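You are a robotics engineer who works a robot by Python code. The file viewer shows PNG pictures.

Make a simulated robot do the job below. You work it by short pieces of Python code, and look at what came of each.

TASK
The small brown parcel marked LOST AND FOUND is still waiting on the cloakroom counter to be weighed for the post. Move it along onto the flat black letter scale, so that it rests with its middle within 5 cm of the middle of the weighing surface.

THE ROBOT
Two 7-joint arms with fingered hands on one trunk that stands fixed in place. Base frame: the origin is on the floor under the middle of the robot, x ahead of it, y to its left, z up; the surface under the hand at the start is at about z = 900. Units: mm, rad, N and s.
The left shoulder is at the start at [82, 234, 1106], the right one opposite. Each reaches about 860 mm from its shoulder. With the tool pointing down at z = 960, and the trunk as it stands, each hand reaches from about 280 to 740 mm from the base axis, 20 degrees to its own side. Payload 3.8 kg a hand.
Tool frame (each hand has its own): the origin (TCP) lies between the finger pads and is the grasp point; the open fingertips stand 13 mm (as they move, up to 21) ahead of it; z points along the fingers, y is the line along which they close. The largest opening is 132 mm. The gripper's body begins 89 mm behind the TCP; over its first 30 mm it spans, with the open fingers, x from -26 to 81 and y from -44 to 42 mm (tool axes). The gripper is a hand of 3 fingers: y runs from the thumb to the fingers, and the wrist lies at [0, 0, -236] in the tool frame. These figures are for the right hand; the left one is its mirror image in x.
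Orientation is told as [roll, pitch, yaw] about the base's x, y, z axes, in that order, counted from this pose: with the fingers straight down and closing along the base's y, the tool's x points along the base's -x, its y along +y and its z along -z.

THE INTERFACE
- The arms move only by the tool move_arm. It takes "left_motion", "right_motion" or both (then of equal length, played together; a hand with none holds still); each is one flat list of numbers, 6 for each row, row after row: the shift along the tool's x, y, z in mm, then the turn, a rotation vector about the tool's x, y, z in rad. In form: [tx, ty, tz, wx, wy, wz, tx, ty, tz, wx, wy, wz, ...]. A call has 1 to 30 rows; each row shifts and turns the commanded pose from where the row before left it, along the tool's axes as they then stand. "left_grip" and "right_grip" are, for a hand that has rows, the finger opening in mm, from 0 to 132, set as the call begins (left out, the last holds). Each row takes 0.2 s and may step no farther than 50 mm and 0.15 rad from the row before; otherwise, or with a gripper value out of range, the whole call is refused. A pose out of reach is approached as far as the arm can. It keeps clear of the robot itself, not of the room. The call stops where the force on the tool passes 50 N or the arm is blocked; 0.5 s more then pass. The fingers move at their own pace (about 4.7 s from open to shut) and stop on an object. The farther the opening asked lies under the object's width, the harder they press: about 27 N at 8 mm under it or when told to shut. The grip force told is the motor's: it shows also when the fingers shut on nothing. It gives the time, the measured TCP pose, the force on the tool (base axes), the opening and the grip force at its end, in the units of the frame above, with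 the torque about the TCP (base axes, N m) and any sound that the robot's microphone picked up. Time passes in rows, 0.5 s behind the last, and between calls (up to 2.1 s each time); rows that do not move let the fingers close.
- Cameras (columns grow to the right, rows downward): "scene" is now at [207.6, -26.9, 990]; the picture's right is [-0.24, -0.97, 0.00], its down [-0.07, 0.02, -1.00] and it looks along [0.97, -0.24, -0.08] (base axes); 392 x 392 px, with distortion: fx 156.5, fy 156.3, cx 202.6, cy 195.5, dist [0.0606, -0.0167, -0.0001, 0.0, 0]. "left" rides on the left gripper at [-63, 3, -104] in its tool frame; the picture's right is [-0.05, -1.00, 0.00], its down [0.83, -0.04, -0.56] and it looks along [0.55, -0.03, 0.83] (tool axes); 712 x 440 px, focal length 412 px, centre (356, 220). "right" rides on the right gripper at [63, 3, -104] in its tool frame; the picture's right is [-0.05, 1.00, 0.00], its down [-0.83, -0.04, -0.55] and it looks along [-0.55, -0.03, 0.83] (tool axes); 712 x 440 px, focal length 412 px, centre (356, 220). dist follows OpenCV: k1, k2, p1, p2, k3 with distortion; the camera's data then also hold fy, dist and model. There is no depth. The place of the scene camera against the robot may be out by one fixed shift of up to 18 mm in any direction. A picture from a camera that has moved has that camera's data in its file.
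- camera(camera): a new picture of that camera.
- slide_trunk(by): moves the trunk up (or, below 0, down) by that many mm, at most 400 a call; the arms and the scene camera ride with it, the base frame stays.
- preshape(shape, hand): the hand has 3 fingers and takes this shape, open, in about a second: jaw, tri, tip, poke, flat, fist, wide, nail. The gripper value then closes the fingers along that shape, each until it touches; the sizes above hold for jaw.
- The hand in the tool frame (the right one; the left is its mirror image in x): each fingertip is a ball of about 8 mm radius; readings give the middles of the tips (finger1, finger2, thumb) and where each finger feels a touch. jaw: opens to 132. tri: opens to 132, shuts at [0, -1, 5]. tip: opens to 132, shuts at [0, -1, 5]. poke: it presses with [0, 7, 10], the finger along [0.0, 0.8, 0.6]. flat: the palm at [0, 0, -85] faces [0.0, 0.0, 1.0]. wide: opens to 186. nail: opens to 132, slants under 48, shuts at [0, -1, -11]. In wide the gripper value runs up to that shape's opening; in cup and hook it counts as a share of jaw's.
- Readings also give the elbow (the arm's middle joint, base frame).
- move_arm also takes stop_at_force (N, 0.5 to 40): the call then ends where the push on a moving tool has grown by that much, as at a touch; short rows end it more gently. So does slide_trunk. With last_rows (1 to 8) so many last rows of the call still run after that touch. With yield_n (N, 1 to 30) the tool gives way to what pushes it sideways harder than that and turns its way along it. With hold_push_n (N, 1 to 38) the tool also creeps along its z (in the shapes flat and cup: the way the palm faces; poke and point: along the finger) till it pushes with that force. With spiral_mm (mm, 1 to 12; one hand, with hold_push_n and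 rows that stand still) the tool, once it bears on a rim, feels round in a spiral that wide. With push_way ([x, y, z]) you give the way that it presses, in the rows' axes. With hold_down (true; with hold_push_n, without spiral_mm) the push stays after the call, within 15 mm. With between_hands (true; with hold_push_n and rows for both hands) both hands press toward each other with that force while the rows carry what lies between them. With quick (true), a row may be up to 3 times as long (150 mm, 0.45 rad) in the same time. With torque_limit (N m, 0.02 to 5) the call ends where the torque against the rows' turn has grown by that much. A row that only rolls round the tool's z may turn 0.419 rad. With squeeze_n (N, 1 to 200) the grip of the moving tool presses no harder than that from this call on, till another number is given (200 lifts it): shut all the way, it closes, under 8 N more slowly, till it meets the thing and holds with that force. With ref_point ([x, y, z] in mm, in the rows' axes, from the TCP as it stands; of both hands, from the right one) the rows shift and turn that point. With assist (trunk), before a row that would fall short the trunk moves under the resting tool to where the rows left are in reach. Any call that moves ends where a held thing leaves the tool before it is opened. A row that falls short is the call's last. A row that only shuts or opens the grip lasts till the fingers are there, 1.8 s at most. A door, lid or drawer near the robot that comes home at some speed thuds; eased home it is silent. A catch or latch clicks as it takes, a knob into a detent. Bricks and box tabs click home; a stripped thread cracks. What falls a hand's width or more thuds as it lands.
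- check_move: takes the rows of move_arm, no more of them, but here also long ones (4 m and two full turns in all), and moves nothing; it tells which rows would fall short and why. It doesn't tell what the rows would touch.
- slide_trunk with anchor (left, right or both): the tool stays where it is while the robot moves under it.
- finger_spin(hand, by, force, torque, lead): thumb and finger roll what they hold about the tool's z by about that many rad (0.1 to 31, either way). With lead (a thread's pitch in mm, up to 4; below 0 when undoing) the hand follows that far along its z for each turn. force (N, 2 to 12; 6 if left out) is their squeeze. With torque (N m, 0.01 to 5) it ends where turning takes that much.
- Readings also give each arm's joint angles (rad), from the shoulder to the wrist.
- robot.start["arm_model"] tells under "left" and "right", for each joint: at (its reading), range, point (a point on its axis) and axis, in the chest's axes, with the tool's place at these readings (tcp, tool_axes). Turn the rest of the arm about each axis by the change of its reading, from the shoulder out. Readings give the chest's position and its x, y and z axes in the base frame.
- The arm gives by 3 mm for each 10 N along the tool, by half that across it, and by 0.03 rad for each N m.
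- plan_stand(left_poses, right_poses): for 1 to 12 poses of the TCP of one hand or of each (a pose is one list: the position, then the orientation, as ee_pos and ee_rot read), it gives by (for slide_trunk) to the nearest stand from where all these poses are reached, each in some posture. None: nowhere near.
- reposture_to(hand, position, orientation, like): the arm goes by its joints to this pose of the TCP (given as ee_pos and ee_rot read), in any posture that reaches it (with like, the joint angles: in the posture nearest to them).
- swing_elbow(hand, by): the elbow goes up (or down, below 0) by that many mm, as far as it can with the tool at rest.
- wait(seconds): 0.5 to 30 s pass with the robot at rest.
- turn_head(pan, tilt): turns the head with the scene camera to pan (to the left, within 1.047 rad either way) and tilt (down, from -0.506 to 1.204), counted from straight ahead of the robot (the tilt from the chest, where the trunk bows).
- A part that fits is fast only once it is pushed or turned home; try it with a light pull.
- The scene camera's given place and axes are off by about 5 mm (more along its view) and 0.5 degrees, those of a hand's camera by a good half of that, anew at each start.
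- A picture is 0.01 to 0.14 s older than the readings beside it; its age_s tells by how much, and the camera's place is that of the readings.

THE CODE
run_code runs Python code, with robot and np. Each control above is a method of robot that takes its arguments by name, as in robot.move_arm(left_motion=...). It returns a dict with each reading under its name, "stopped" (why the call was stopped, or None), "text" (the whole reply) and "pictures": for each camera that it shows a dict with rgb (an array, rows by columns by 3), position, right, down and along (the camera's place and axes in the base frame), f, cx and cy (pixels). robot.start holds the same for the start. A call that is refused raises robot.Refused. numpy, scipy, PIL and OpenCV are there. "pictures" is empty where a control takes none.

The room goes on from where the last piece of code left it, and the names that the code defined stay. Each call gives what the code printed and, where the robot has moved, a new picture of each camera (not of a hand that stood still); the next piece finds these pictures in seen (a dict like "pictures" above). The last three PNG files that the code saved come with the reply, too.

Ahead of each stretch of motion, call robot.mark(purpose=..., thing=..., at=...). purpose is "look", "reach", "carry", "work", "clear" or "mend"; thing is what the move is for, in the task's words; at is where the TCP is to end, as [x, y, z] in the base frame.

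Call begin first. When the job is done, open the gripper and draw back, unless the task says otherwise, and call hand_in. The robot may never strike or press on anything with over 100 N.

Request:
begin()

```text
The code runs in /workdir/runs/start0.
t: 0.0
left_ee_pos: [420.6, 126.6, 1102.4]
left_ee_rot: [0.0, 0.001, 0.001]
left_contact_force: [0.4, -0.3, 0.0]
left_ft_torque: [0.0, -0.02, -0.02]
left_gripper_width: 132.0
left_finger_force: 0.1
left_shape: jaw
left_fingertips: [[-11.8, 74.8, 5.1], [12.2, 73.7, 5.3], [0.9, -74.7, 4.0]]
left_joint angles: [2.126, 1.052, -0.897, 1.831, -1.14, 2.0, -0.164]
left_elbow: [351.5, 386.4, 1206.2]
right_ee_pos: [465.7, -261.8, 1227.3]
right_ee_rot: [0.0, 0.0, 0.0]
right_contact_force: [-0.3, 0.0, -0.3]
right_ft_torque: [-0.01, 0.0, 0.01]
right_gripper_width: 131.7
right_finger_force: 0.1
right_shape: jaw
right_fingertips: [[11.7, 74.3, 4.7], [-12.1, 73.6, 5.3], [-0.1, -74.4, 4.4]]
right_joint angles: [2.848, 0.009, 1.808, 1.344, 0.956, 2.011, 0.712]
right_elbow: [274.8, -81.1, 1322.6]
trunk travel left (down, up): [-394.0, 87.0]
chest position: [34.5, -0.5, 1094.3]
chest axes: [[0.9093, -0.0004, -0.4161], [0.0004, 1.0, 0.0], [0.4161, -0.0002, 0.9093]]
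head pan, tilt: [-0.239, 0.075]
at 0 s; pictures: scene, right, left
```

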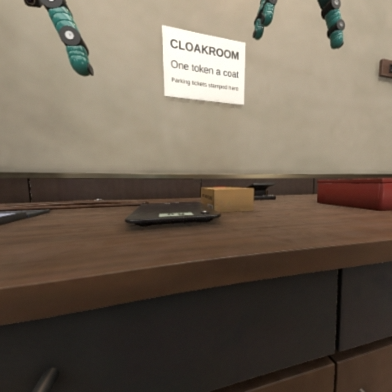

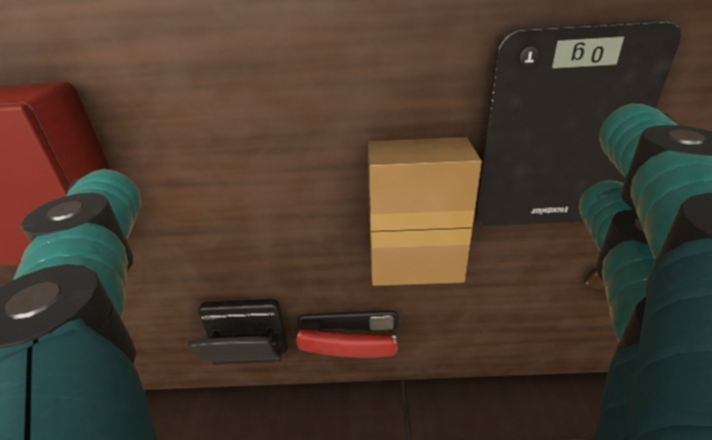

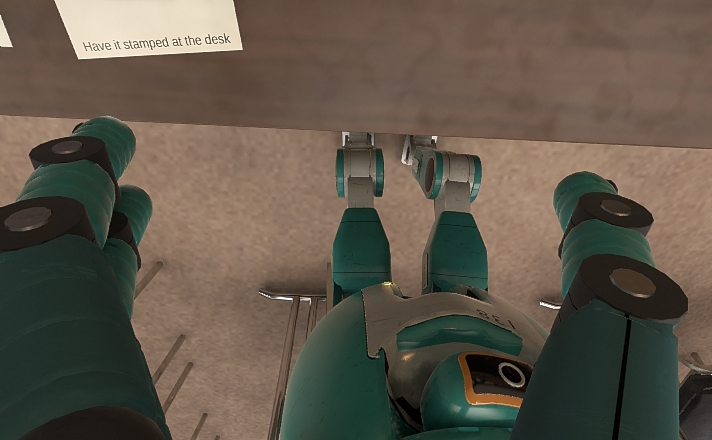

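```python
import numpy as np
from PIL import Image
S=robot.start
print(S.keys())
for k,p in S['pictures'].items():
    print(k,{a:(b if a!='rgb' else b.shape) for a,b in p.items()})
print(S['arm_model'])
P=S['pictures']
Image.fromarray(P['scene']['rgb']).crop((100,150,320,260)).resize((1320,660),Image.BICUBIC).save('a.png')
Image.fromarray(P['right']['rgb']).crop((340,0,712,320)).resize((1116,960),Image.BICUBIC).save('b.png')
```

```text
dict_keys(['stopped', 'text', 't', 'left_ee_pos', 'left_ee_rot', 'left_contact_force', 'left_ft_torque', 'left_gripper_width', 'left_finger_force', 'left_shape', 'left_fingertips', 'left_joint angles', 'left_elbow', 'right_ee_pos', 'right_ee_rot', 'right_contact_force', 'right_ft_torque', 'right_gripper_width', 'right_finger_force', 'right_shape', 'right_fingertips', 'right_joint angles', 'right_elbow', 'trunk travel left (down, up)', 'chest position', 'chest axes', 'head pan, tilt', 'pictures', 'arm_model'])
scene {'position': array([207.6, -26.9, 990. ]), 'right': array([-0.2375, -0.9714,  0.    ]), 'down': array([-0.0737,  0.018 , -0.9971]), 'along': array([ 0.9686, -0.2368, -0.0758]), 'f': 156.5, 'cx': 202.6, 'cy': 195.5, 'fy': 156.3, 'dist': array([ 0.0606, -0.0167, -0.0001,  0.    ,  0.    ]), 'model': 'radial', 'age_s': 0.045, 'rgb': (392, 392, 3)}
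right {'position': array([ 404. , -259.4, 1331.5]), 'right': array([5.210e-02, 9.986e-01, 3.000e-04]), 'down': array([ 0.8312, -0.0435,  0.5544]), 'along': array([ 0.5536, -0.0286, -0.8323]), 'f': 412.0, 'cx': 356.0, 'cy': 220.0, 'age_s': 0.044, 'rgb': (440, 712, 3)}
left {'position': array([ 482.8,  129.1, 1206. ]), 'right': array([ 0.0511, -0.9987, -0.0018]), 'down': array([-0.8299, -0.0434,  0.5562]), 'along': array([-0.5555, -0.0269, -0.8311]), 'f': 412.0, 'cx': 356.0, 'cy': 220.0, 'age_s': 0.025, 'rgb': (440, 712, 3)}
{'left': {'at': [2.12633, 1.05296, -0.89762, 1.83068, -1.13987, 1.99962, -0.16389], 'range': [[-1.15192, 2.96706], [-0.40143, 2.56563], [-2.56563, 2.56563], [0.03491, 2.51327], [-2.86234, 2.86234], [-2.00713, 2.00713], [-3.00197, 3.00197]], 'point': [[20.0, 173.9, 0.0], [37.3, 233.7, 29.8], [97.3, 285.9, 84.9], [240.9, 384.4, 231.4], [256.0, 308.4, 294.2], [248.3, 126.9, 383.3], [271.1, 126.9, 333.2]], 'axis': [[0.0, -0.9553, -0.2955], [-0.5275, -0.2511, 0.8116], [-0.6199, -0.5395, -0.5698], [0.7746, -0.3047, -0.5543], [0.0381, 0.8972, -0.44], [0.8972, 0.1632, 0.4104], [-0.416, 0.0003, 0.9094]], 'slides': [False, False, False, False, False, False, False], 'tcp': [346.6, 126.8, 168.3], 'tool_axes': [[-0.9094, 0.0, -0.416], [0.0001, 1.0, -0.0003], [0.416, -0.0003, -0.9094]]}, 'right': {'at': [2.8489, 0.00838, 1.80886, 1.34303, 0.95627, 2.00992, 0.7114], 'range': [[-1.15192, 2.96706], [-0.40143, 2.56563], [-2.56563, 2.56563], [0.03491, 2.51327], [-2.86234, 2.86234], [-2.00713, 2.00713], [-3.00197, 3.00197]], 'point': [[20.0, -173.9, 0.0], [25.9, -231.1, 38.1], [52.6, -178.3, 114.7], [124.0, -79.8, 307.0], [164.3, -123.8, 386.9], [237.3, -262.6, 514.8], [260.2, -262.5, 464.8]], 'axis': [[0.0, -0.9553, 0.2955], [0.9575, -0.0852, -0.2756], [0.2763, 0.5456, 0.7912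], [0.9109, 0.1138, -0.3966], [0.3608, -0.6857, 0.6322], [0.6886, 0.653, 0.3152], [0.4158, 0.0004, -0.9094]], 'slides': [False, False, False, False, False, False, False], 'tcp': [335.6, -262.5, 299.9], 'tool_axes': [[-0.9094, -0.0001, -0.4158], [-0.0003, 1.0, 0.0003], [0.4158, 0.0004, -0.9094]]}}
at 0 s; pictures: a.png, b.png
```

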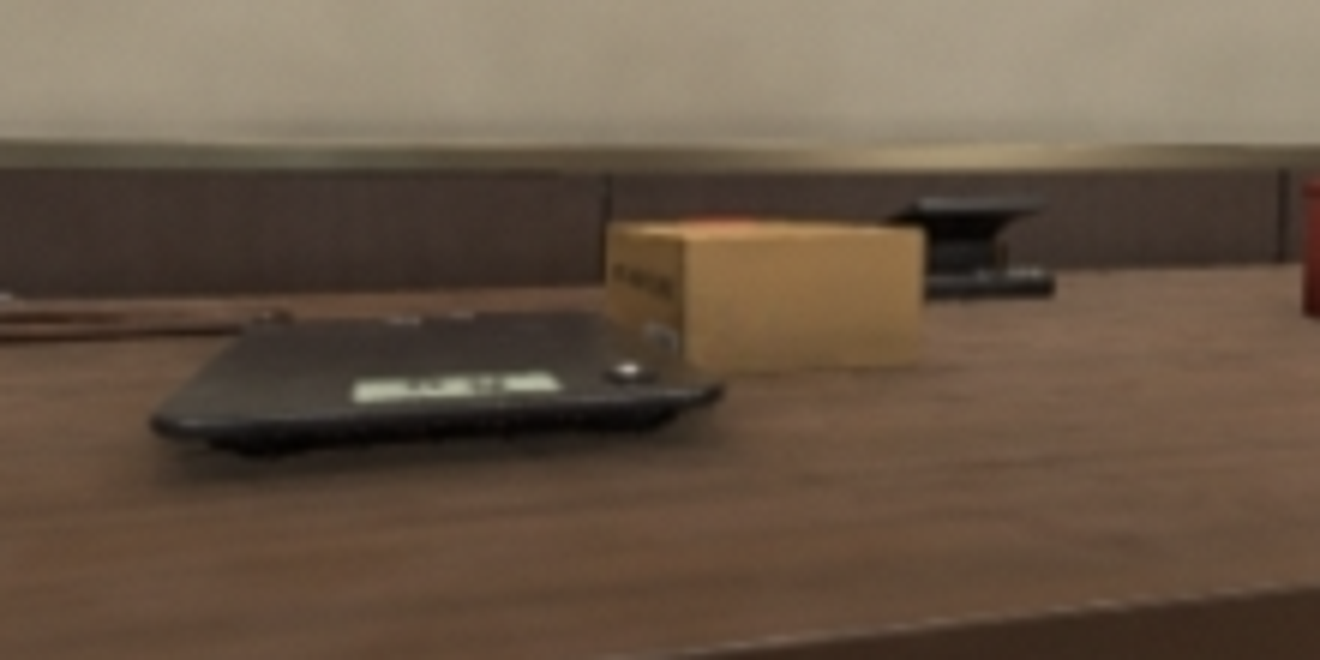

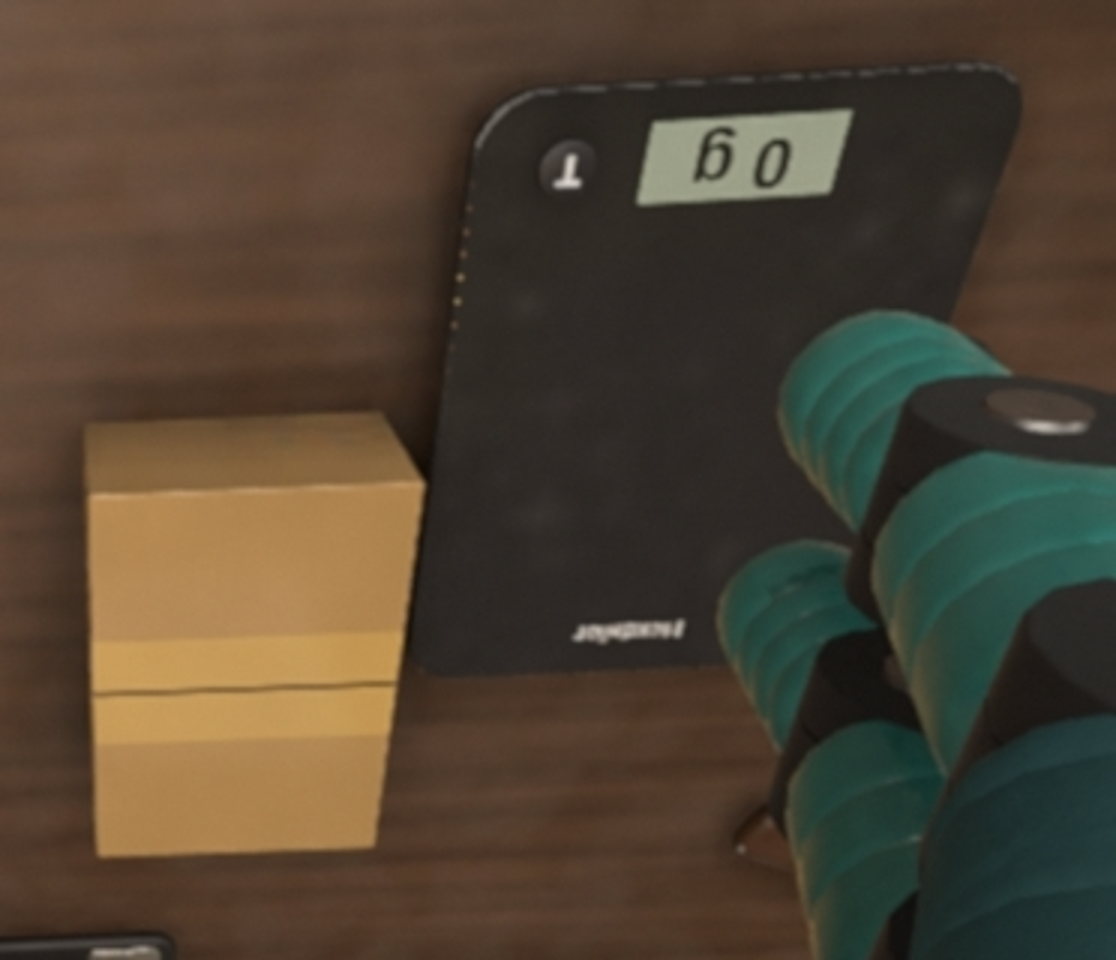

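```python
import cv2
def ray(p,u,v):
    if 'dist' in p:
        K=np.array([[p['f'],0,p['cx']],[0,p['fy'],p['cy']],[0,0,1]])
        x,y=cv2.undistortPoints(np.array([[[u,v]]],float),K,np.array(p['dist']))[0,0]
    else:
        x,y=(u-p['cx'])/p['f'],(v-p['cy'])/p['f']
    d=x*np.array(p['right'])+y*np.array(p['down'])+np.array(p['along'])
    return np.array(p['position']),d/np.linalg.norm(d)
def onz(p,u,v,z):
    o,d=ray(p,u,v); return o+d*(z-o[2])/d[2]
def tri(*rs):
    A=np.zeros((3,3));b=np.zeros(3)
    for o,d in rs:
        M=np.eye(3)-np.outer(d,d);A+=M;b+=M@o
    x=np.linalg.solve(A,b)
    return x,[np.linalg.norm(np.cross(x-o,d)) for o,d in rs]
np.set_printoptions(precision=1,suppress=True)
R=lambda u,v:(340+u/3-.33,v/3-.33)
C=lambda u,v:(100+u/6-.42,150+v/6-.42)
pr,ps=P['right'],P['scene']
for n,a,b in [('topNR',(88,493),(923,229)),('topNL',(424,482),(686,237)),('topFL',(376,847),(609,226)),('botNR',(85,424),(922,364)),('dispFR',(637,206),(553,374)),('dispNR',(652,121),(563,392)),('dispNL',(853,108),(355,403)),('dispFL',(833,194),(355,381)),('T',(568,170),(627,371))]:
    print(n,tri(ray(pr,*R(*a)),ray(ps,*C(*b))))
for a in [(85,424),(381,411)]: print('bot',onz(pr,*R(*a),900))
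for z in (950,960,965):
  print(z,[onz(pr,*R(*a),z) for a in [(88,493),(424,482),(376,847),(98,857)]])
for z in (915,920):
  print(z,[onz(pr,*R(*a),z) for a in [(480,92),(1030,60),(405,677),(720,667),(960,310)]])
```

```text
topNR (array([ 576.6, -255.1,  978.7]), [np.float64(1.0361536621941962), np.float64(1.0361536621942562)])
topNL (array([ 579.8, -148.4,  975.7]), [np.float64(1.5679323156135823), np.float64(1.5679323156135052)])
topFL (array([ 732.1, -150.4,  977.2]), [np.float64(0.6730834276937996), np.float64(0.6730834276937347)])
botNR (array([ 577.7, -255.6,  919.3]), [np.float64(0.12391258652943415), np.float64(0.12391258652925852)])
dispFR (array([509.2, -80.1, 933.5]), [np.float64(1.6101875289554288), np.float64(1.6101875289554182)])
dispNR (array([485. , -79.5, 932.1]), [np.float64(2.1963975455614864), np.float64(2.1963975455614784)])
dispNL (array([484.3, -19.3, 931.7]), [np.float64(2.627531104810396), np.float64(2.627531104810275)])
dispFL (array([508.7, -18.7, 933.5]), [np.float64(2.8254318816465096), np.float64(2.8254318816464172)])
T (array([ 497.4, -103.1,  935.2]), [np.float64(2.5944666754322205), np.float64(2.594466675432191)])
bot [ 585.9 -255.3  900. ]
bot [ 586.5 -145.9  900. ]
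950 [array([ 589.9, -255.7,  950. ]), array([ 591.7, -142.1,  950. ]), array([ 756.8, -142.7,  950. ]), array([ 756.3, -257.3,  950. ])]
960 [array([ 585. , -255.8,  960. ]), array([ 586.8, -145.1,  960. ]), array([ 747.6, -145.8,  960. ]), array([ 747.1, -257.4,  960. ])]
965 [array([ 582.6, -255.8,  965. ]), array([ 584.4, -146.7,  965. ]), array([ 742.9, -147.3,  965. ]), array([ 742.5, -257.4,  965. ])]
915 [array([ 476.4, -129.3,  915. ]), array([476.1,  37.4, 915. ]), array([ 696.5, -128.9,  915. ]), array([698.2,  -1.6, 915. ]), array([553.8,  43.6, 915. ])]
920 [array([ 475.6, -130.9,  920. ]), array([475.3,  33.9, 920. ]), array([ 693. , -130.5,  920. ]), array([694.7,  -4.7, 920. ]), array([552. ,  39.9, 920. ])]
at 0 s; pictures: none, as the robot has not moved
```

```python
from scipy.spatial.transform import Rotation as Ro
R0=np.diag([-1.,1,-1])
def Rof(rpy): return Ro.from_euler('xyz',rpy).as_matrix()@R0
def proj(p,X,off=(0,0,0)):
    d=np.array(X,float)-p['position']-np.array(off)
    x,y,z=d@p['right'],d@p['down'],d@p['along'];x/=z;y/=z
    if 'dist' in p:
        r2=x*x+y*y;k=1+p['dist'][0]*r2+p['dist'][1]*r2*r2
        return np.array([p['cx']+p['f']*x*k,p['cy']+p['fy']*y*k])
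    return np.array([p['cx']+p['f']*x,p['cy']+p['f']*y])
from PIL import ImageDraw
ims=[robot.camera(camera='scene')['pictures']['scene']['rgb'].astype(float) for i in range(6)]
av=np.mean(ims,0).astype(np.uint8)
im=Image.fromarray(av).crop((30,0,370,100)).resize((1700,500),Image.BICUBIC)
dr=ImageDraw.Draw(im)
for h in('left','right'):
    for t in S[h+'_fingertips']:
        X=np.array(S[h+'_ee_pos'])+Rof(S[h+'_ee_rot'])@t
        u,v=proj(ps,X);print(h,X,u,v)
        a,b=(u+.5-30)*5,(v+.5)*5
        dr.ellipse((a-3,b-3,a+3,b+3),fill='red')
im.save('a.png')
Image.fromarray(av).crop((190,175,270,225)).resize((1280,800),Image.LANCZOS).save('b.png')
im=Image.fromarray(pr['rgb']).resize((1424,880));dr=ImageDraw.Draw(im)
for t in S['right_fingertips']:
    X=np.array(S['right_ee_pos'])+Rof(S['right_ee_rot'])@t
    a,b=(proj(pr,X)+.5)*2;dr.ellipse((a-3,b-3,a+3,b+3),fill='red')
im.save('c.png')
```

```text
left [ 432.3  201.4 1097.3] -72.76688969545242 76.13060714921886
left [ 408.3  200.3 1097.1] -81.76907475184564 71.14464381823633
left [ 419.8   51.9 1098.4] 86.58972864823531 83.8648663672857
right [ 454.  -187.5 1222.6] 264.22094020768793 35.79953458682769
right [ 477.8 -188.2 1222. ] 256.0136130096971 48.95598951845108
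right [ 465.8 -336.2 1222.9] 331.2550943157505 57.50419318471532
at 0 s; pictures: a.png, b.png, c.png
```

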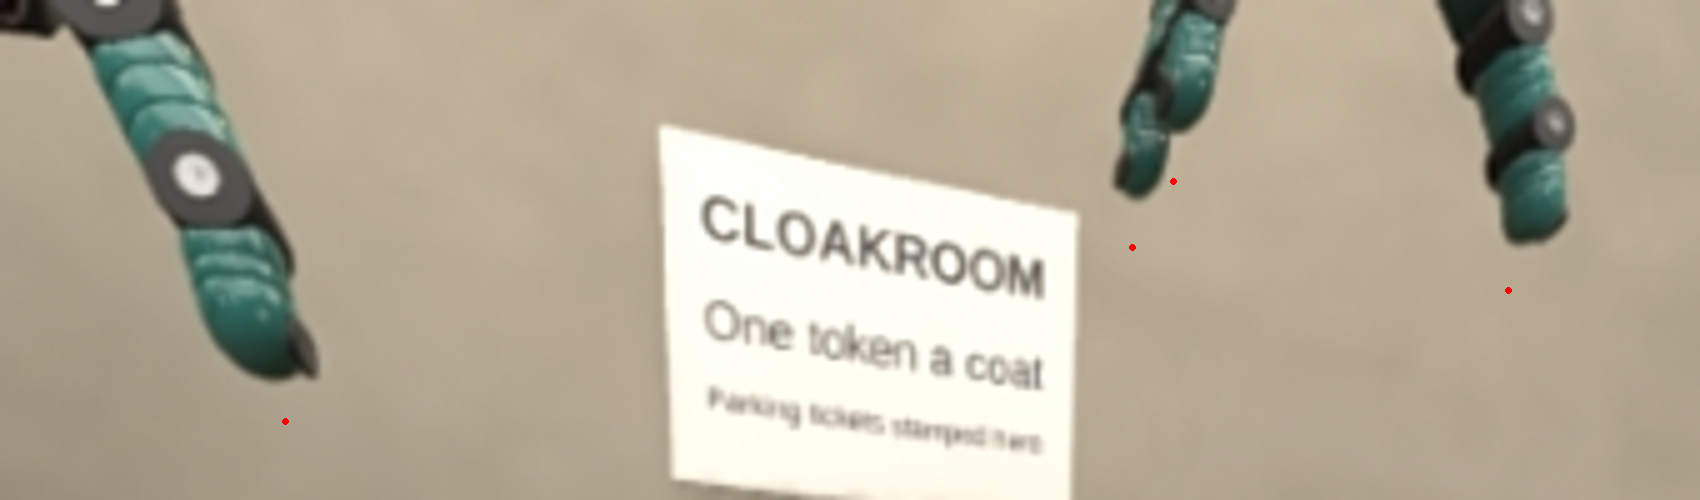

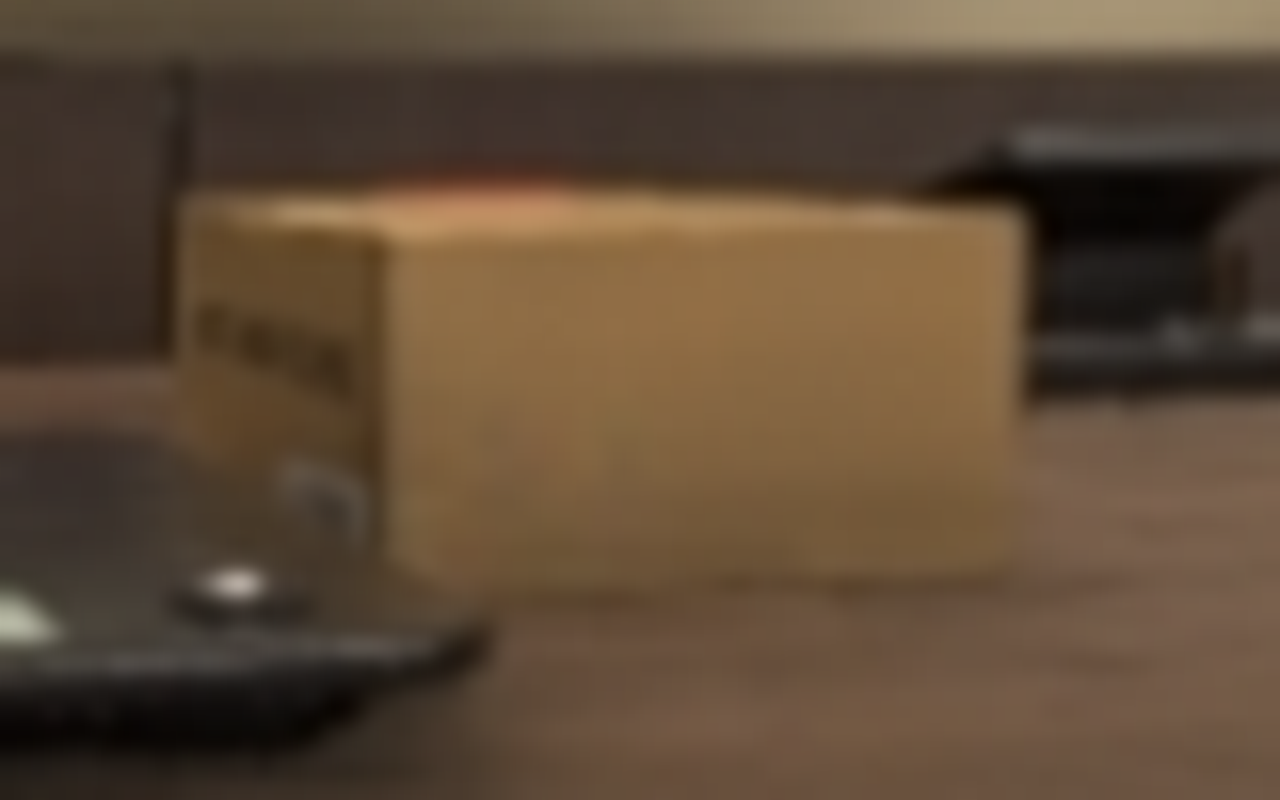

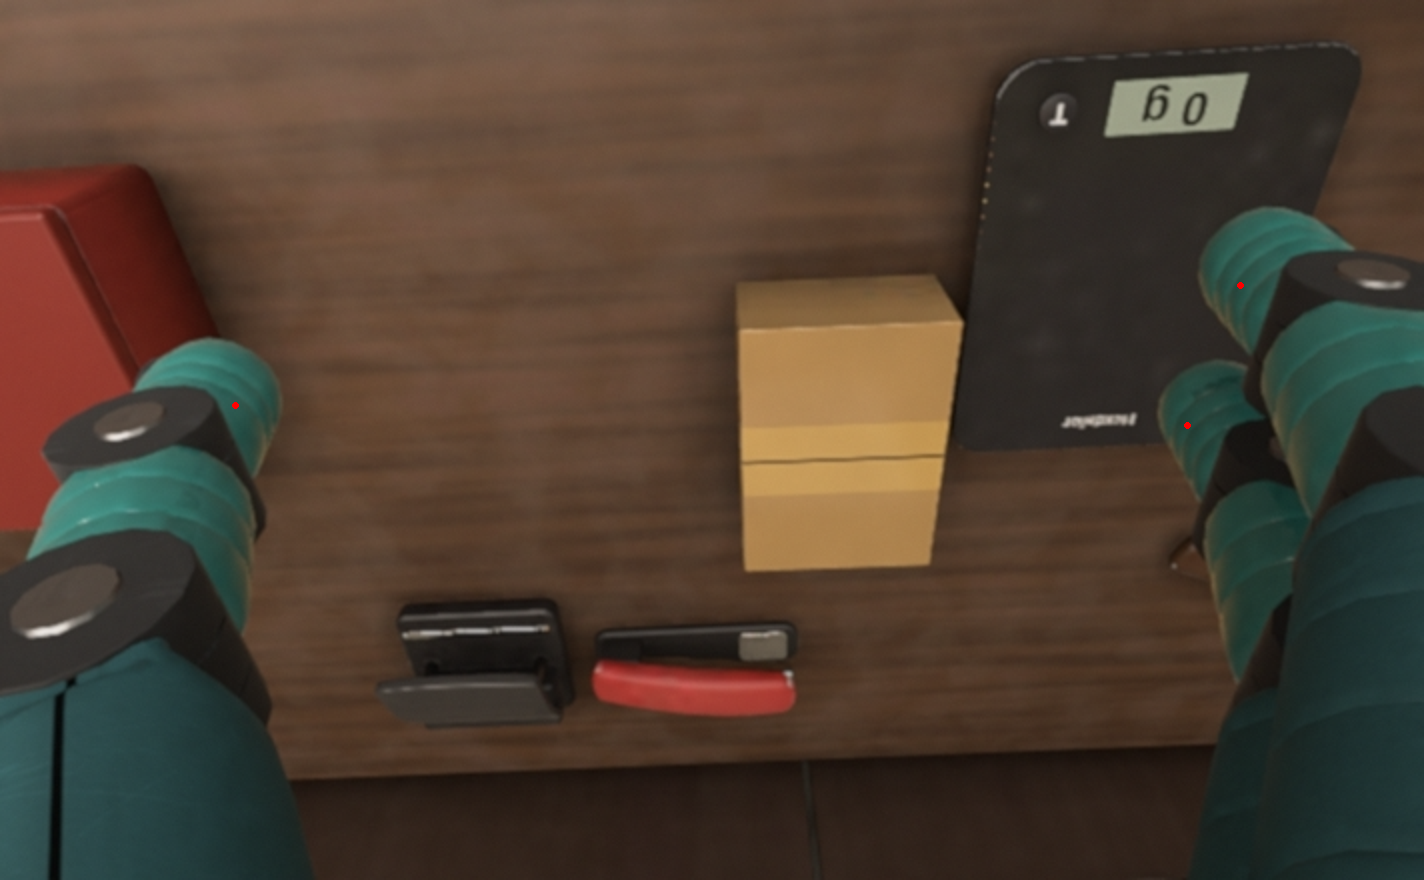

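```python
from scipy.optimize import least_squares
T=lambda a,b:(a/5+30-.5,b/5-.5)
obs=[([419.8,51.9,1098.4],T(268,343)),([454,-187.5,1222.6],T(1181,105)),([477.8,-188.2,1222],T(1140,175)),([465.8,-336.2,1222.9],T(1528,220))]
r=least_squares(lambda o:np.concatenate([proj(ps,X,o)-uv for X,uv in obs]),[0,0,0.]);print(r.x,r.fun)
off=r.x
ps2=dict(ps);ps2['position']=ps['position']+off
for n,a,b in [('topNR',(88,493),(923,229)),('topNL',(424,482),(686,237)),('topFL',(376,847),(609,226)),('botNR',(85,424),(922,364)),('dispFR',(637,206),(553,374)),('dispNL',(853,108),(355,403)),('T',(568,170),(627,371))]:
    print(n,tri(ray(pr,*R(*a)),ray(ps2,*C(*b))))
def onx(p,u,v,x):
    o,d=ray(p,u,v); return o+d*(x-o[0])/d[0]
L=np.array(S['left_ee_pos'])
for a in [(197,174),(107,-5)]: print('joint',onx(ps2,*T(*a),409)-L)
for a in [(275,380),(230,360),(203,310),(183,235),(140,190),(92,60)]: print('inner',onx(ps2,*T(*a),421)-L)
Rr=np.array(S['right_ee_pos'])
for a in [(128,420),(65,600)]: print('rjoint',onx(pr,a[0]/2,a[1]/2,465.7-12)-Rr)
def rows_from(p0,Rm0,pts,Rs=None):
    out=[];p=np.array(p0,float);Rm=Rm0
    for i,q in enumerate(pts):
        Rn=Rm if Rs is None else Rs[i]
        out+=list(Rm.T@(np.array(q)-p))+list(Ro.from_matrix(Rm.T@Rn).as_rotvec())
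        p=np.array(q,float);Rm=Rn
    return [float(x) for x in out]
print(robot.check_move(right_motion=rows_from(Rr,R0,[(667,-201,1000),(667,-201,940),(667,-201,990),(604,-45,990),(604,-45,955),(604,-45,1060)]))['text'])
```

```text
[  5.2  -0.4 -15.5] [-0.5 -3.1  0.8  1.   0.5  1.6 -0.4  2.5]
topNR (array([ 583.5, -255.6,  963.4]), [np.float64(0.21688311775104224), np.float64(0.21688311775099958)])
topNL (array([ 585.7, -146.5,  961.3]), [np.float64(1.0092696140252155), np.float64(1.0092696140253712)])
topFL (array([ 743.1, -149.2,  963.1]), [np.float64(2.5034707052432417), np.float64(2.503470705243364)])
botNR (array([ 583.9, -255.9,  903.8]), [np.float64(0.6980692451210806), np.float64(0.6980692451210773)])
dispFR (array([511.7, -77.3, 920.1]), [np.float64(1.4125954353144945), np.float64(1.4125954353145704)])
dispNL (array([486.1, -16.5, 919.1]), [np.float64(1.360527158478009), np.float64(1.3605271584779768)])
T (array([ 499.6, -100.4,  921.5]), [np.float64(0.06499010906332853), np.float64(0.06499010906331763)])
joint [-11.6 -69.2  15.2]
joint [-11.6 -55.9  44.2]
inner [  0.4 -75.3 -13.5]
inner [  0.4 -67.4 -10.9]
inner [  0.4 -63.3  -2. ]
inner [  0.4 -60.8  11.8]
inner [  0.4 -53.8  18.9]
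inner [  0.4 -46.9  41.8]
rjoint [-12.  -71.2  19.5]
rjoint [-12.  -58.1  50.8]
every row is in reach
right fingertips at the last pose, as now bent (base frame): [[592.0, 28.0, 1055.0], [616.0, 28.0, 1055.0], [604.0, -121.0, 1056.0]]
at 0 s; pictures: scene
```

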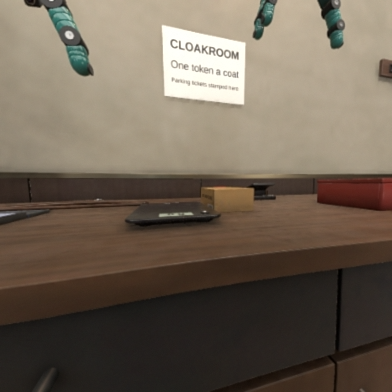

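```python
def bez(ctrl,n):
    from math import comb
    c=np.array(ctrl,float);k=len(c)-1
    t=np.linspace(0,1,400)
    B=sum(comb(k,i)*(t**i*(1-t)**(k-i))[:,None]*c[i] for i in range(k+1))
    s=np.r_[0,np.cumsum(np.linalg.norm(np.diff(B,axis=0),axis=1))]
    u=np.arange(1,n+1)/n;u=(3*u**2-2*u**3)*s[-1]
    return np.stack([np.interp(u,s,B[:,j]) for j in range(3)],1)
def show(r):
    print(r['stopped'],{k[6:]:v for k,v in r.items() if k.startswith('right_')},[ (k,v) for k,v in r.items() if 'sound' in k])
robot.mark(purpose='reach',thing='small brown parcel',at=[665,-201,948])
cur=Rr.copy();goal=np.array([665,-201,1000.])
r=robot.move_arm(right_motion=rows_from(cur,R0,bez([cur,(650,-205,1110),goal],13)),right_grip=132);cur=goal
print(r['text'])
```

```text
t: 3.1
left_ee_pos: [420.6, 126.7, 1102.4]
left_ee_rot: [0.0, 0.001, 0.001]
left_contact_force: [-0.3, 0.3, -0.2]
left_ft_torque: [-0.05, -0.02, -0.02]
left_gripper_width: 132.0
left_finger_force: 0.0
left_shape: jaw
left_fingertips: [[-11.8, 74.8, 5.1], [12.2, 73.7, 5.3], [0.9, -74.7, 4.0]]
left_joint angles: [2.124, 1.052, -0.899, 1.831, -1.141, 1.998, -0.164]
left_elbow: [351.5, 386.4, 1206.2]
right_ee_pos: [664.9, -200.2, 999.1]
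right_ee_rot: [0.0, 0.002, 0.0]
right_contact_force: [-0.4, 0.0, 0.1]
right_ft_torque: [-0.03, -0.01, -0.04]
right_gripper_width: 131.7
right_finger_force: 0.1
right_shape: jaw
right_fingertips: [[11.7, 74.3, 4.7], [-12.1, 73.6, 5.3], [-0.1, -74.4, 4.4]]
right_joint angles: [2.349, 0.094, 1.997, 0.756, 1.337, 1.703, 1.234]
right_elbow: [377.8, -130.6, 1188.9]
right joints allow a turn about the tool's z of: [1.745, -4.363]
trunk travel left (down, up): [-394.0, 87.0]
chest position: [34.4, -0.5, 1094.7]
chest axes: [[0.9097, 0.0, -0.4153], [0.0, 1.0, 0.0], [0.4153, 0.0, 0.9097]]
head pan, tilt: [-0.239, 0.075]
at 3 s; pictures: scene, right
```

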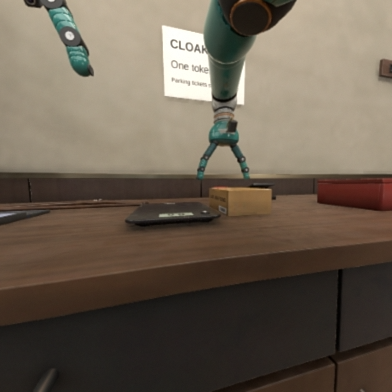

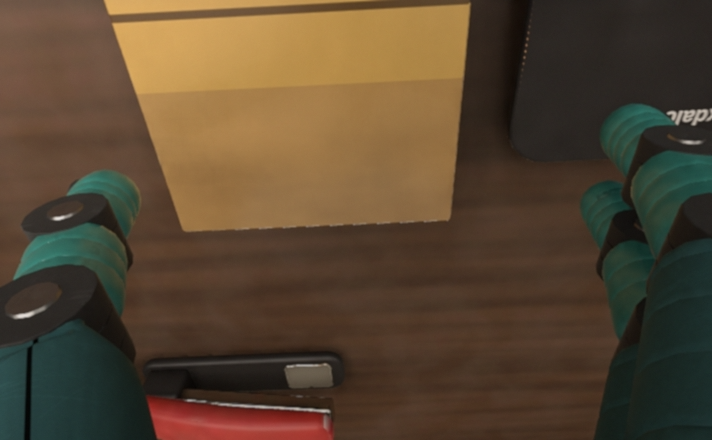

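```python
p1=seen['right'];s1=seen['scene']
p2=robot.camera(camera='right')['pictures']['right'];s2=robot.camera(camera='scene')['pictures']['scene']
print(p2['position'],s2['position'])
Image.fromarray(p2['rgb']).resize((1424,880),Image.BICUBIC).save('a.png')
Image.fromarray(s2['rgb']).crop((100,150,320,260)).resize((1320,660),Image.BICUBIC).save('b.png')
Image.fromarray(s2['rgb']).crop((200,175,280,225)).resize((1280,800),Image.LANCZOS).save('c.png')
for z in (958,961,964):
    print(z,[onz(p2,*a,z) for a in [(183,231),(450,220),(111,19),(470,2)]])
```

```text
[ 601.4 -197.6 1103.8] [207.7 -26.8 990.5]
958 [array([ 700. , -277.5,  958. ]), array([ 700.3, -162.6,  958. ]), array([ 616.8, -277. ,  958. ]), array([ 617.9, -162.5,  958. ])]
961 [array([ 698. , -275.9,  961. ]), array([ 698.2, -163.3,  961. ]), array([ 616.5, -275.3,  961. ]), array([ 617.5, -163.2,  961. ])]
964 [array([ 695.9, -274.2,  964. ]), array([ 696.2, -164. ,  964. ]), array([ 616.2, -273.7,  964. ]), array([ 617.2, -163.9,  964. ])]
at 3 s; pictures: a.png, b.png, c.png
```

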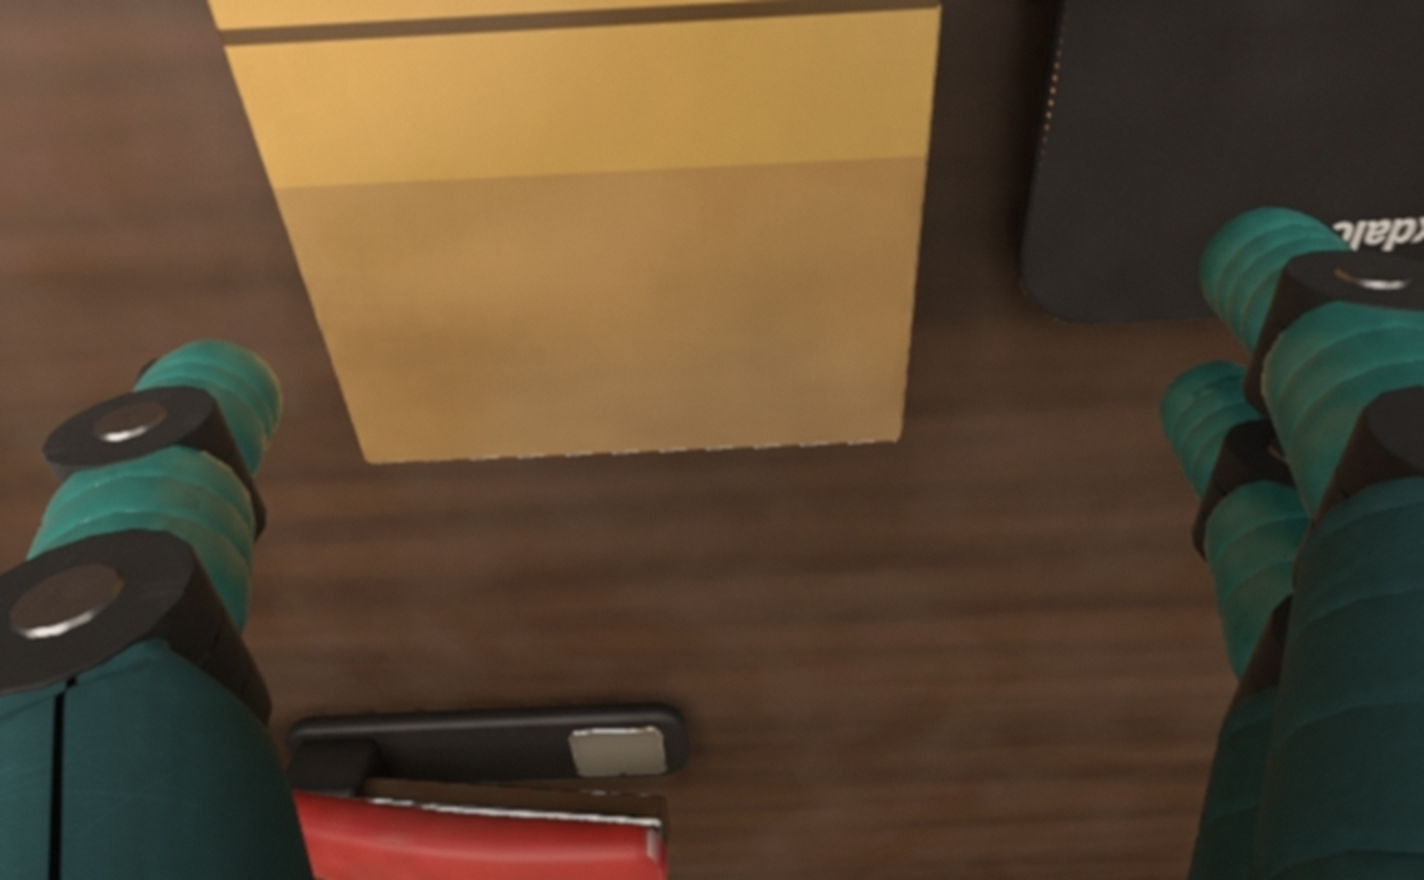

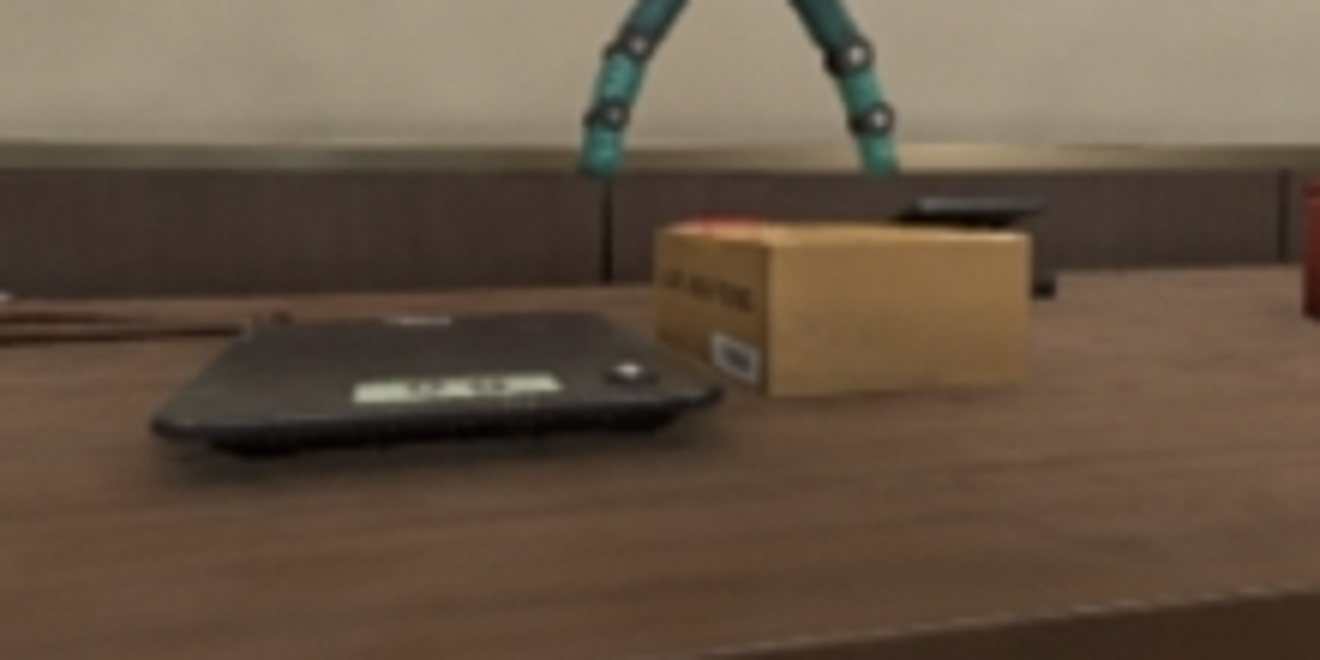

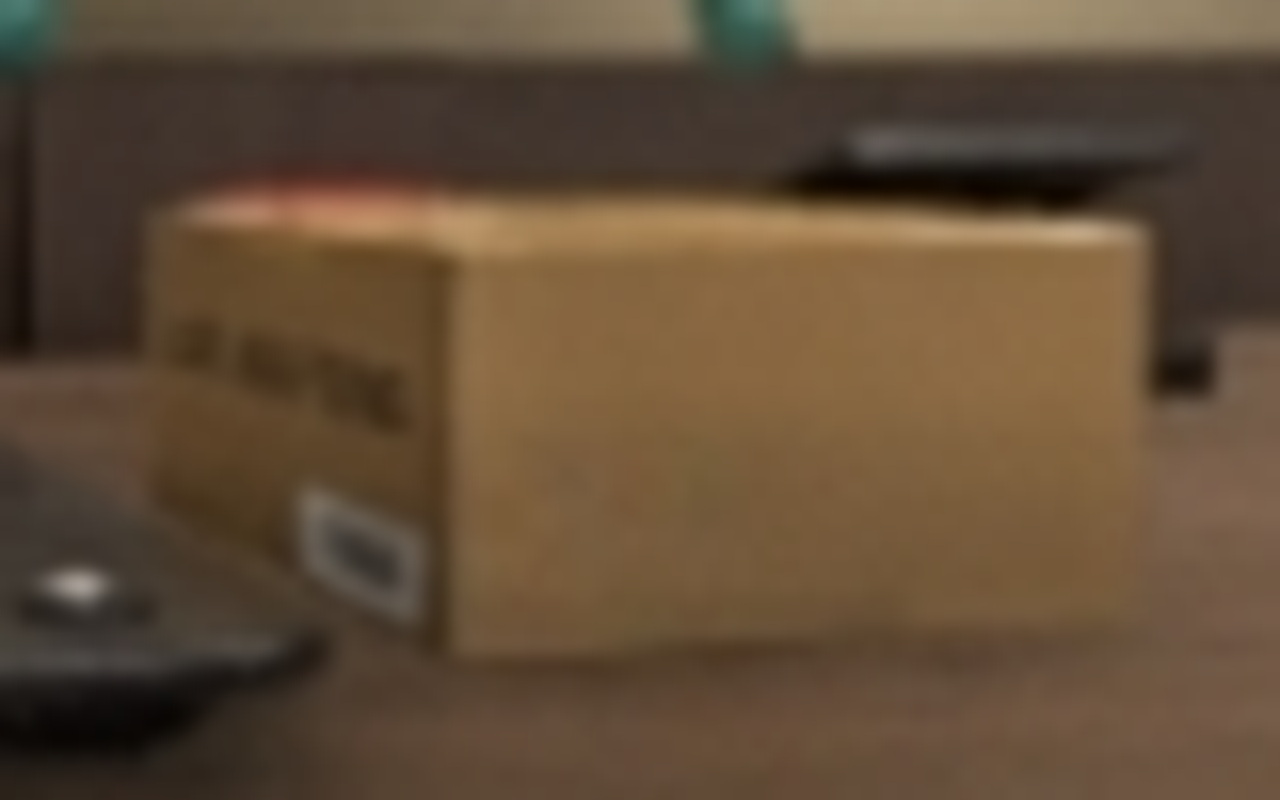

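```python
goal=np.array([616,-219.5,949.])
robot.mark(purpose='reach',thing='small brown parcel',at=goal.tolist())
pts=bez([cur,(616,-219.5,1000),(616,-219.5,996),goal],9);print(pts)
r=robot.move_arm(right_motion=rows_from(cur,R0,pts));cur=goal
show(r)
```

```text
[[ 662.  -202.1 1000. ]
 [ 654.1 -205.1  999.9]
 [ 642.7 -209.4  999.4]
 [ 629.4 -214.5  996.8]
 [ 619.  -218.4  987. ]
 [ 616.4 -219.3  972.8]
 [ 616.  -219.5  960.6]
 [ 616.  -219.5  952.2]
 [ 616.  -219.5  949. ]]
None {'ee_pos': [616.3, -219.3, 949.8], 'ee_rot': [0.0, 0.0, 0.0], 'contact_force': [-0.3, -0.1, -0.3], 'ft_torque': [0.0, -0.01, -0.01], 'gripper_width': 131.7, 'finger_force': 0.0, 'shape': 'jaw', 'fingertips': [[11.7, 74.3, 4.7], [-12.1, 73.6, 5.3], [-0.1, -74.4, 4.4]], 'joint angles': [2.363, -0.101, 2.009, 1.223, 1.37, 1.595, 0.965], 'elbow': [355.2, -76.2, 1174.5]} []
at 5 s; pictures: scene, right
```

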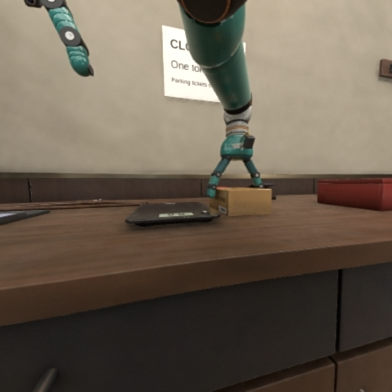

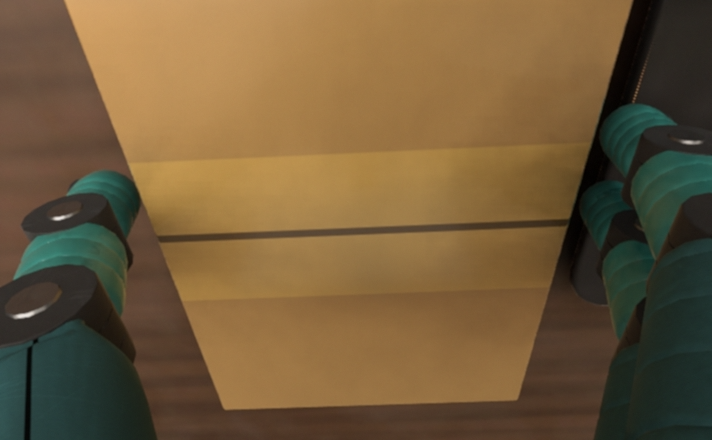

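```python
p3=seen['right']
for a,b in [((183,231),(224,409)),((450,220),(518,400)),((111,19),(159,239)),((470,1),(569,222))]:
    print(tri(ray(p2,*a),ray(p3,*b)))
r=robot.move_arm(right_motion=[0.]*6,right_grip=98,squeeze_n=20)
print(r['text'])
```

```text
(array([ 694.5, -272.9,  966. ]), [np.float64(0.20909142958774068), np.float64(0.2090914295876643)])
(array([ 695.2, -164.3,  965.4]), [np.float64(0.07207898092221296), np.float64(0.07207898092226835)])
(array([ 615.9, -272.2,  966.4]), [np.float64(0.2316320990050343), np.float64(0.23163209900500095)])
(array([ 616.8, -164.1,  965.1]), [np.float64(0.08744560023229025), np.float64(0.08744560023241595)])
t: 6.5
left_ee_pos: [420.6, 126.7, 1102.4]
left_ee_rot: [0.0, 0.001, 0.001]
left_contact_force: [-0.6, 0.6, 0.9]
left_mean force: [0.09, 0.1, 0.32]
left_ft_torque: [0.0, 0.0, 0.01]
left_gripper_width: 132.0
left_finger_force: 0.0
left_shape: jaw
left_fingertips: [[-11.8, 74.8, 5.1], [12.2, 73.7, 5.3], [0.9, -74.7, 4.0]]
left_joint angles: [2.124, 1.052, -0.899, 1.831, -1.141, 1.998, -0.164]
left_elbow: [351.5, 386.4, 1206.2]
right_ee_pos: [616.3, -219.5, 950.3]
right_ee_rot: [-0.002, 0.0, 0.0]
right_contact_force: [-0.6, 0.4, -0.4]
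right_mean force: [0.03, 0.41, 0.03]
right_ft_torque: [-0.02, -0.01, 0.01]
right_gripper_width: 106.1
right_finger_force: 19.9
right_shape: jaw
right_fingertips: [[12.5, 60.3, 5.6], [-12.2, 59.3, 5.9], [-0.4, -61.9, 4.4]]
right_touch: [[12.4, 53.7, 5.5], [-11.4, 54.4, 6.2], [0.5, -56.1, -1.3]]
right_joint angles: [2.363, -0.101, 2.007, 1.223, 1.368, 1.595, 0.965]
right_elbow: [355.2, -76.2, 1174.5]
right joints allow a turn about the tool's z of: [1.92, -4.014]
trunk travel left (down, up): [-394.0, 87.0]
chest position: [34.3, -0.4, 1094.7]
chest axes: [[0.9097, 0.0, -0.4153], [0.0, 1.0, -0.0001], [0.4153, 0.0001, 0.9097]]
head pan, tilt: [-0.239, 0.075]
at 7 s; pictures: scene, right
```

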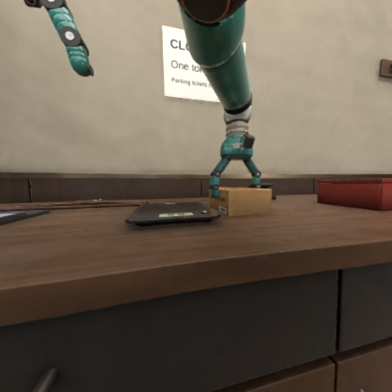

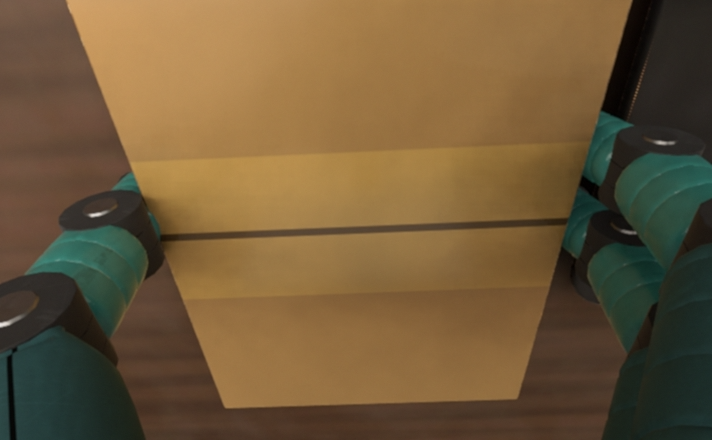

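```python
robot.mark(purpose='carry',thing='small brown parcel',at=[602,-46,966])
goal=np.array([615,-215,999.])
r=robot.move_arm(right_motion=rows_from(cur,R0,bez([cur,(616,-219.5,985),goal],5)));cur=goal
show(r)
```

```text
None {'ee_pos': [617.0, -215.5, 998.9], 'ee_rot': [0.0, 0.002, 0.0], 'contact_force': [0.4, 0.5, -3.4], 'ft_torque': [-0.01, 0.03, 0.01], 'gripper_width': 105.4, 'finger_force': 20.0, 'shape': 'jaw', 'fingertips': [[12.5, 60.3, 5.6], [-12.2, 59.3, 5.9], [-0.4, -61.9, 4.4]], 'touch': [[12.5, 54.2, 5.9], [-11.3, 53.7, 5.7], [-0.1, -54.7, 0.1]], 'joint angles': [2.435, -0.059, 1.998, 1.162, 1.312, 1.67, 1.0], 'elbow': [352.2, -79.1, 1200.6]} []
at 8 s; pictures: scene, right
```

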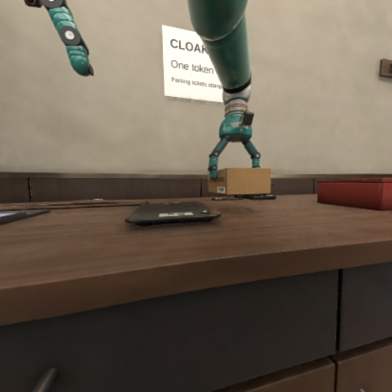

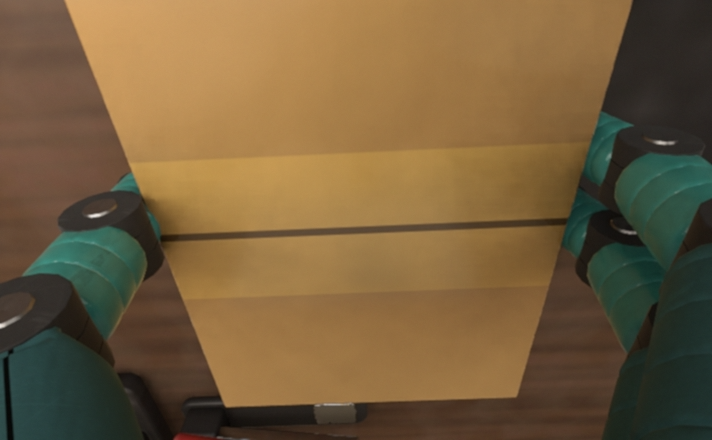

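```python
robot.mark(purpose='carry',thing='small brown parcel',at=[600,-47,966])
goal=np.array([600,-47,980.])
r=robot.move_arm(right_motion=rows_from(cur,R0,bez([cur,(608,-130,1006),(600,-47,1012),goal],10)));cur=goal
show(r)
if r['stopped'] is None and r['right_contact_force'][2]<-2:
    r=robot.move_arm(right_motion=[0,0,2.5,0,0,0]*9,stop_at_force=3)
    print(r['text'])
```

```text
None {'ee_pos': [602.1, -46.8, 980.4], 'ee_rot': [0.0, 0.002, 0.0], 'contact_force': [0.7, 0.2, -4.4], 'ft_torque': [-0.01, 0.03, -0.01], 'gripper_width': 105.4, 'finger_force': 19.7, 'shape': 'jaw', 'fingertips': [[12.5, 60.3, 5.6], [-12.2, 59.3, 5.9], [-0.4, -61.9, 4.4]], 'touch': [[11.7, 54.1, 5.9], [-10.4, 54.3, 5.8], [0.0, -56.1, 0.5]], 'joint angles': [2.487, -0.314, 2.058, 1.066, 1.4, 1.682, 1.354], 'elbow': [308.9, -13.4, 1179.9]} []
t: 12.3
left_ee_pos: [420.7, 126.7, 1102.2]
left_ee_rot: [0.0, 0.001, 0.001]
left_contact_force: [0.3, 0.0, -0.4]
left_ft_torque: [-0.01, -0.01, 0.01]
left_gripper_width: 132.0
left_finger_force: 0.1
left_shape: jaw
left_fingertips: [[-11.8, 74.8, 5.1], [12.2, 73.7, 5.3], [0.9, -74.7, 4.0]]
left_joint angles: [2.124, 1.052, -0.899, 1.831, -1.141, 1.998, -0.164]
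left_elbow: [351.5, 386.4, 1206.2]
right_ee_pos: [601.3, -47.7, 968.4]
right_ee_rot: [0.004, 0.001, 0.0]
right_contact_force: [-1.1, -0.7, -1.3]
right_ft_torque: [0.1, -0.02, 0.04]
right_gripper_width: 104.2
right_finger_force: 20.4
right_shape: jaw
right_fingertips: [[11.8, 58.1, 4.8], [-12.2, 59.3, 5.9], [-0.4, -61.9, 4.4]]
right_touch: [[12.5, 54.3, 4.5], [-11.2, 53.6, 6.4], [0.1, -56.4, -0.6]]
right_joint angles: [2.473, -0.332, 2.061, 1.094, 1.412, 1.662, 1.339]
right_elbow: [307.8, -8.6, 1172.6]
right joints allow a turn about the tool's z of: [1.571, -4.363]
trunk travel left (down, up): [-395.0, 87.0]
chest position: [35.5, 0.3, 1095.3]
chest axes: [[0.9098, 0.0, -0.415], [0.0, 1.0, 0.0], [0.415, 0.0, 0.9098]]
head pan, tilt: [-0.239, 0.075]
stopped in row 7 (right hand): the force on the tool changed by as much as was asked; the commanded pose now lies on the row's line, as far along as the tool got
at 12 s; pictures: scene, right
```

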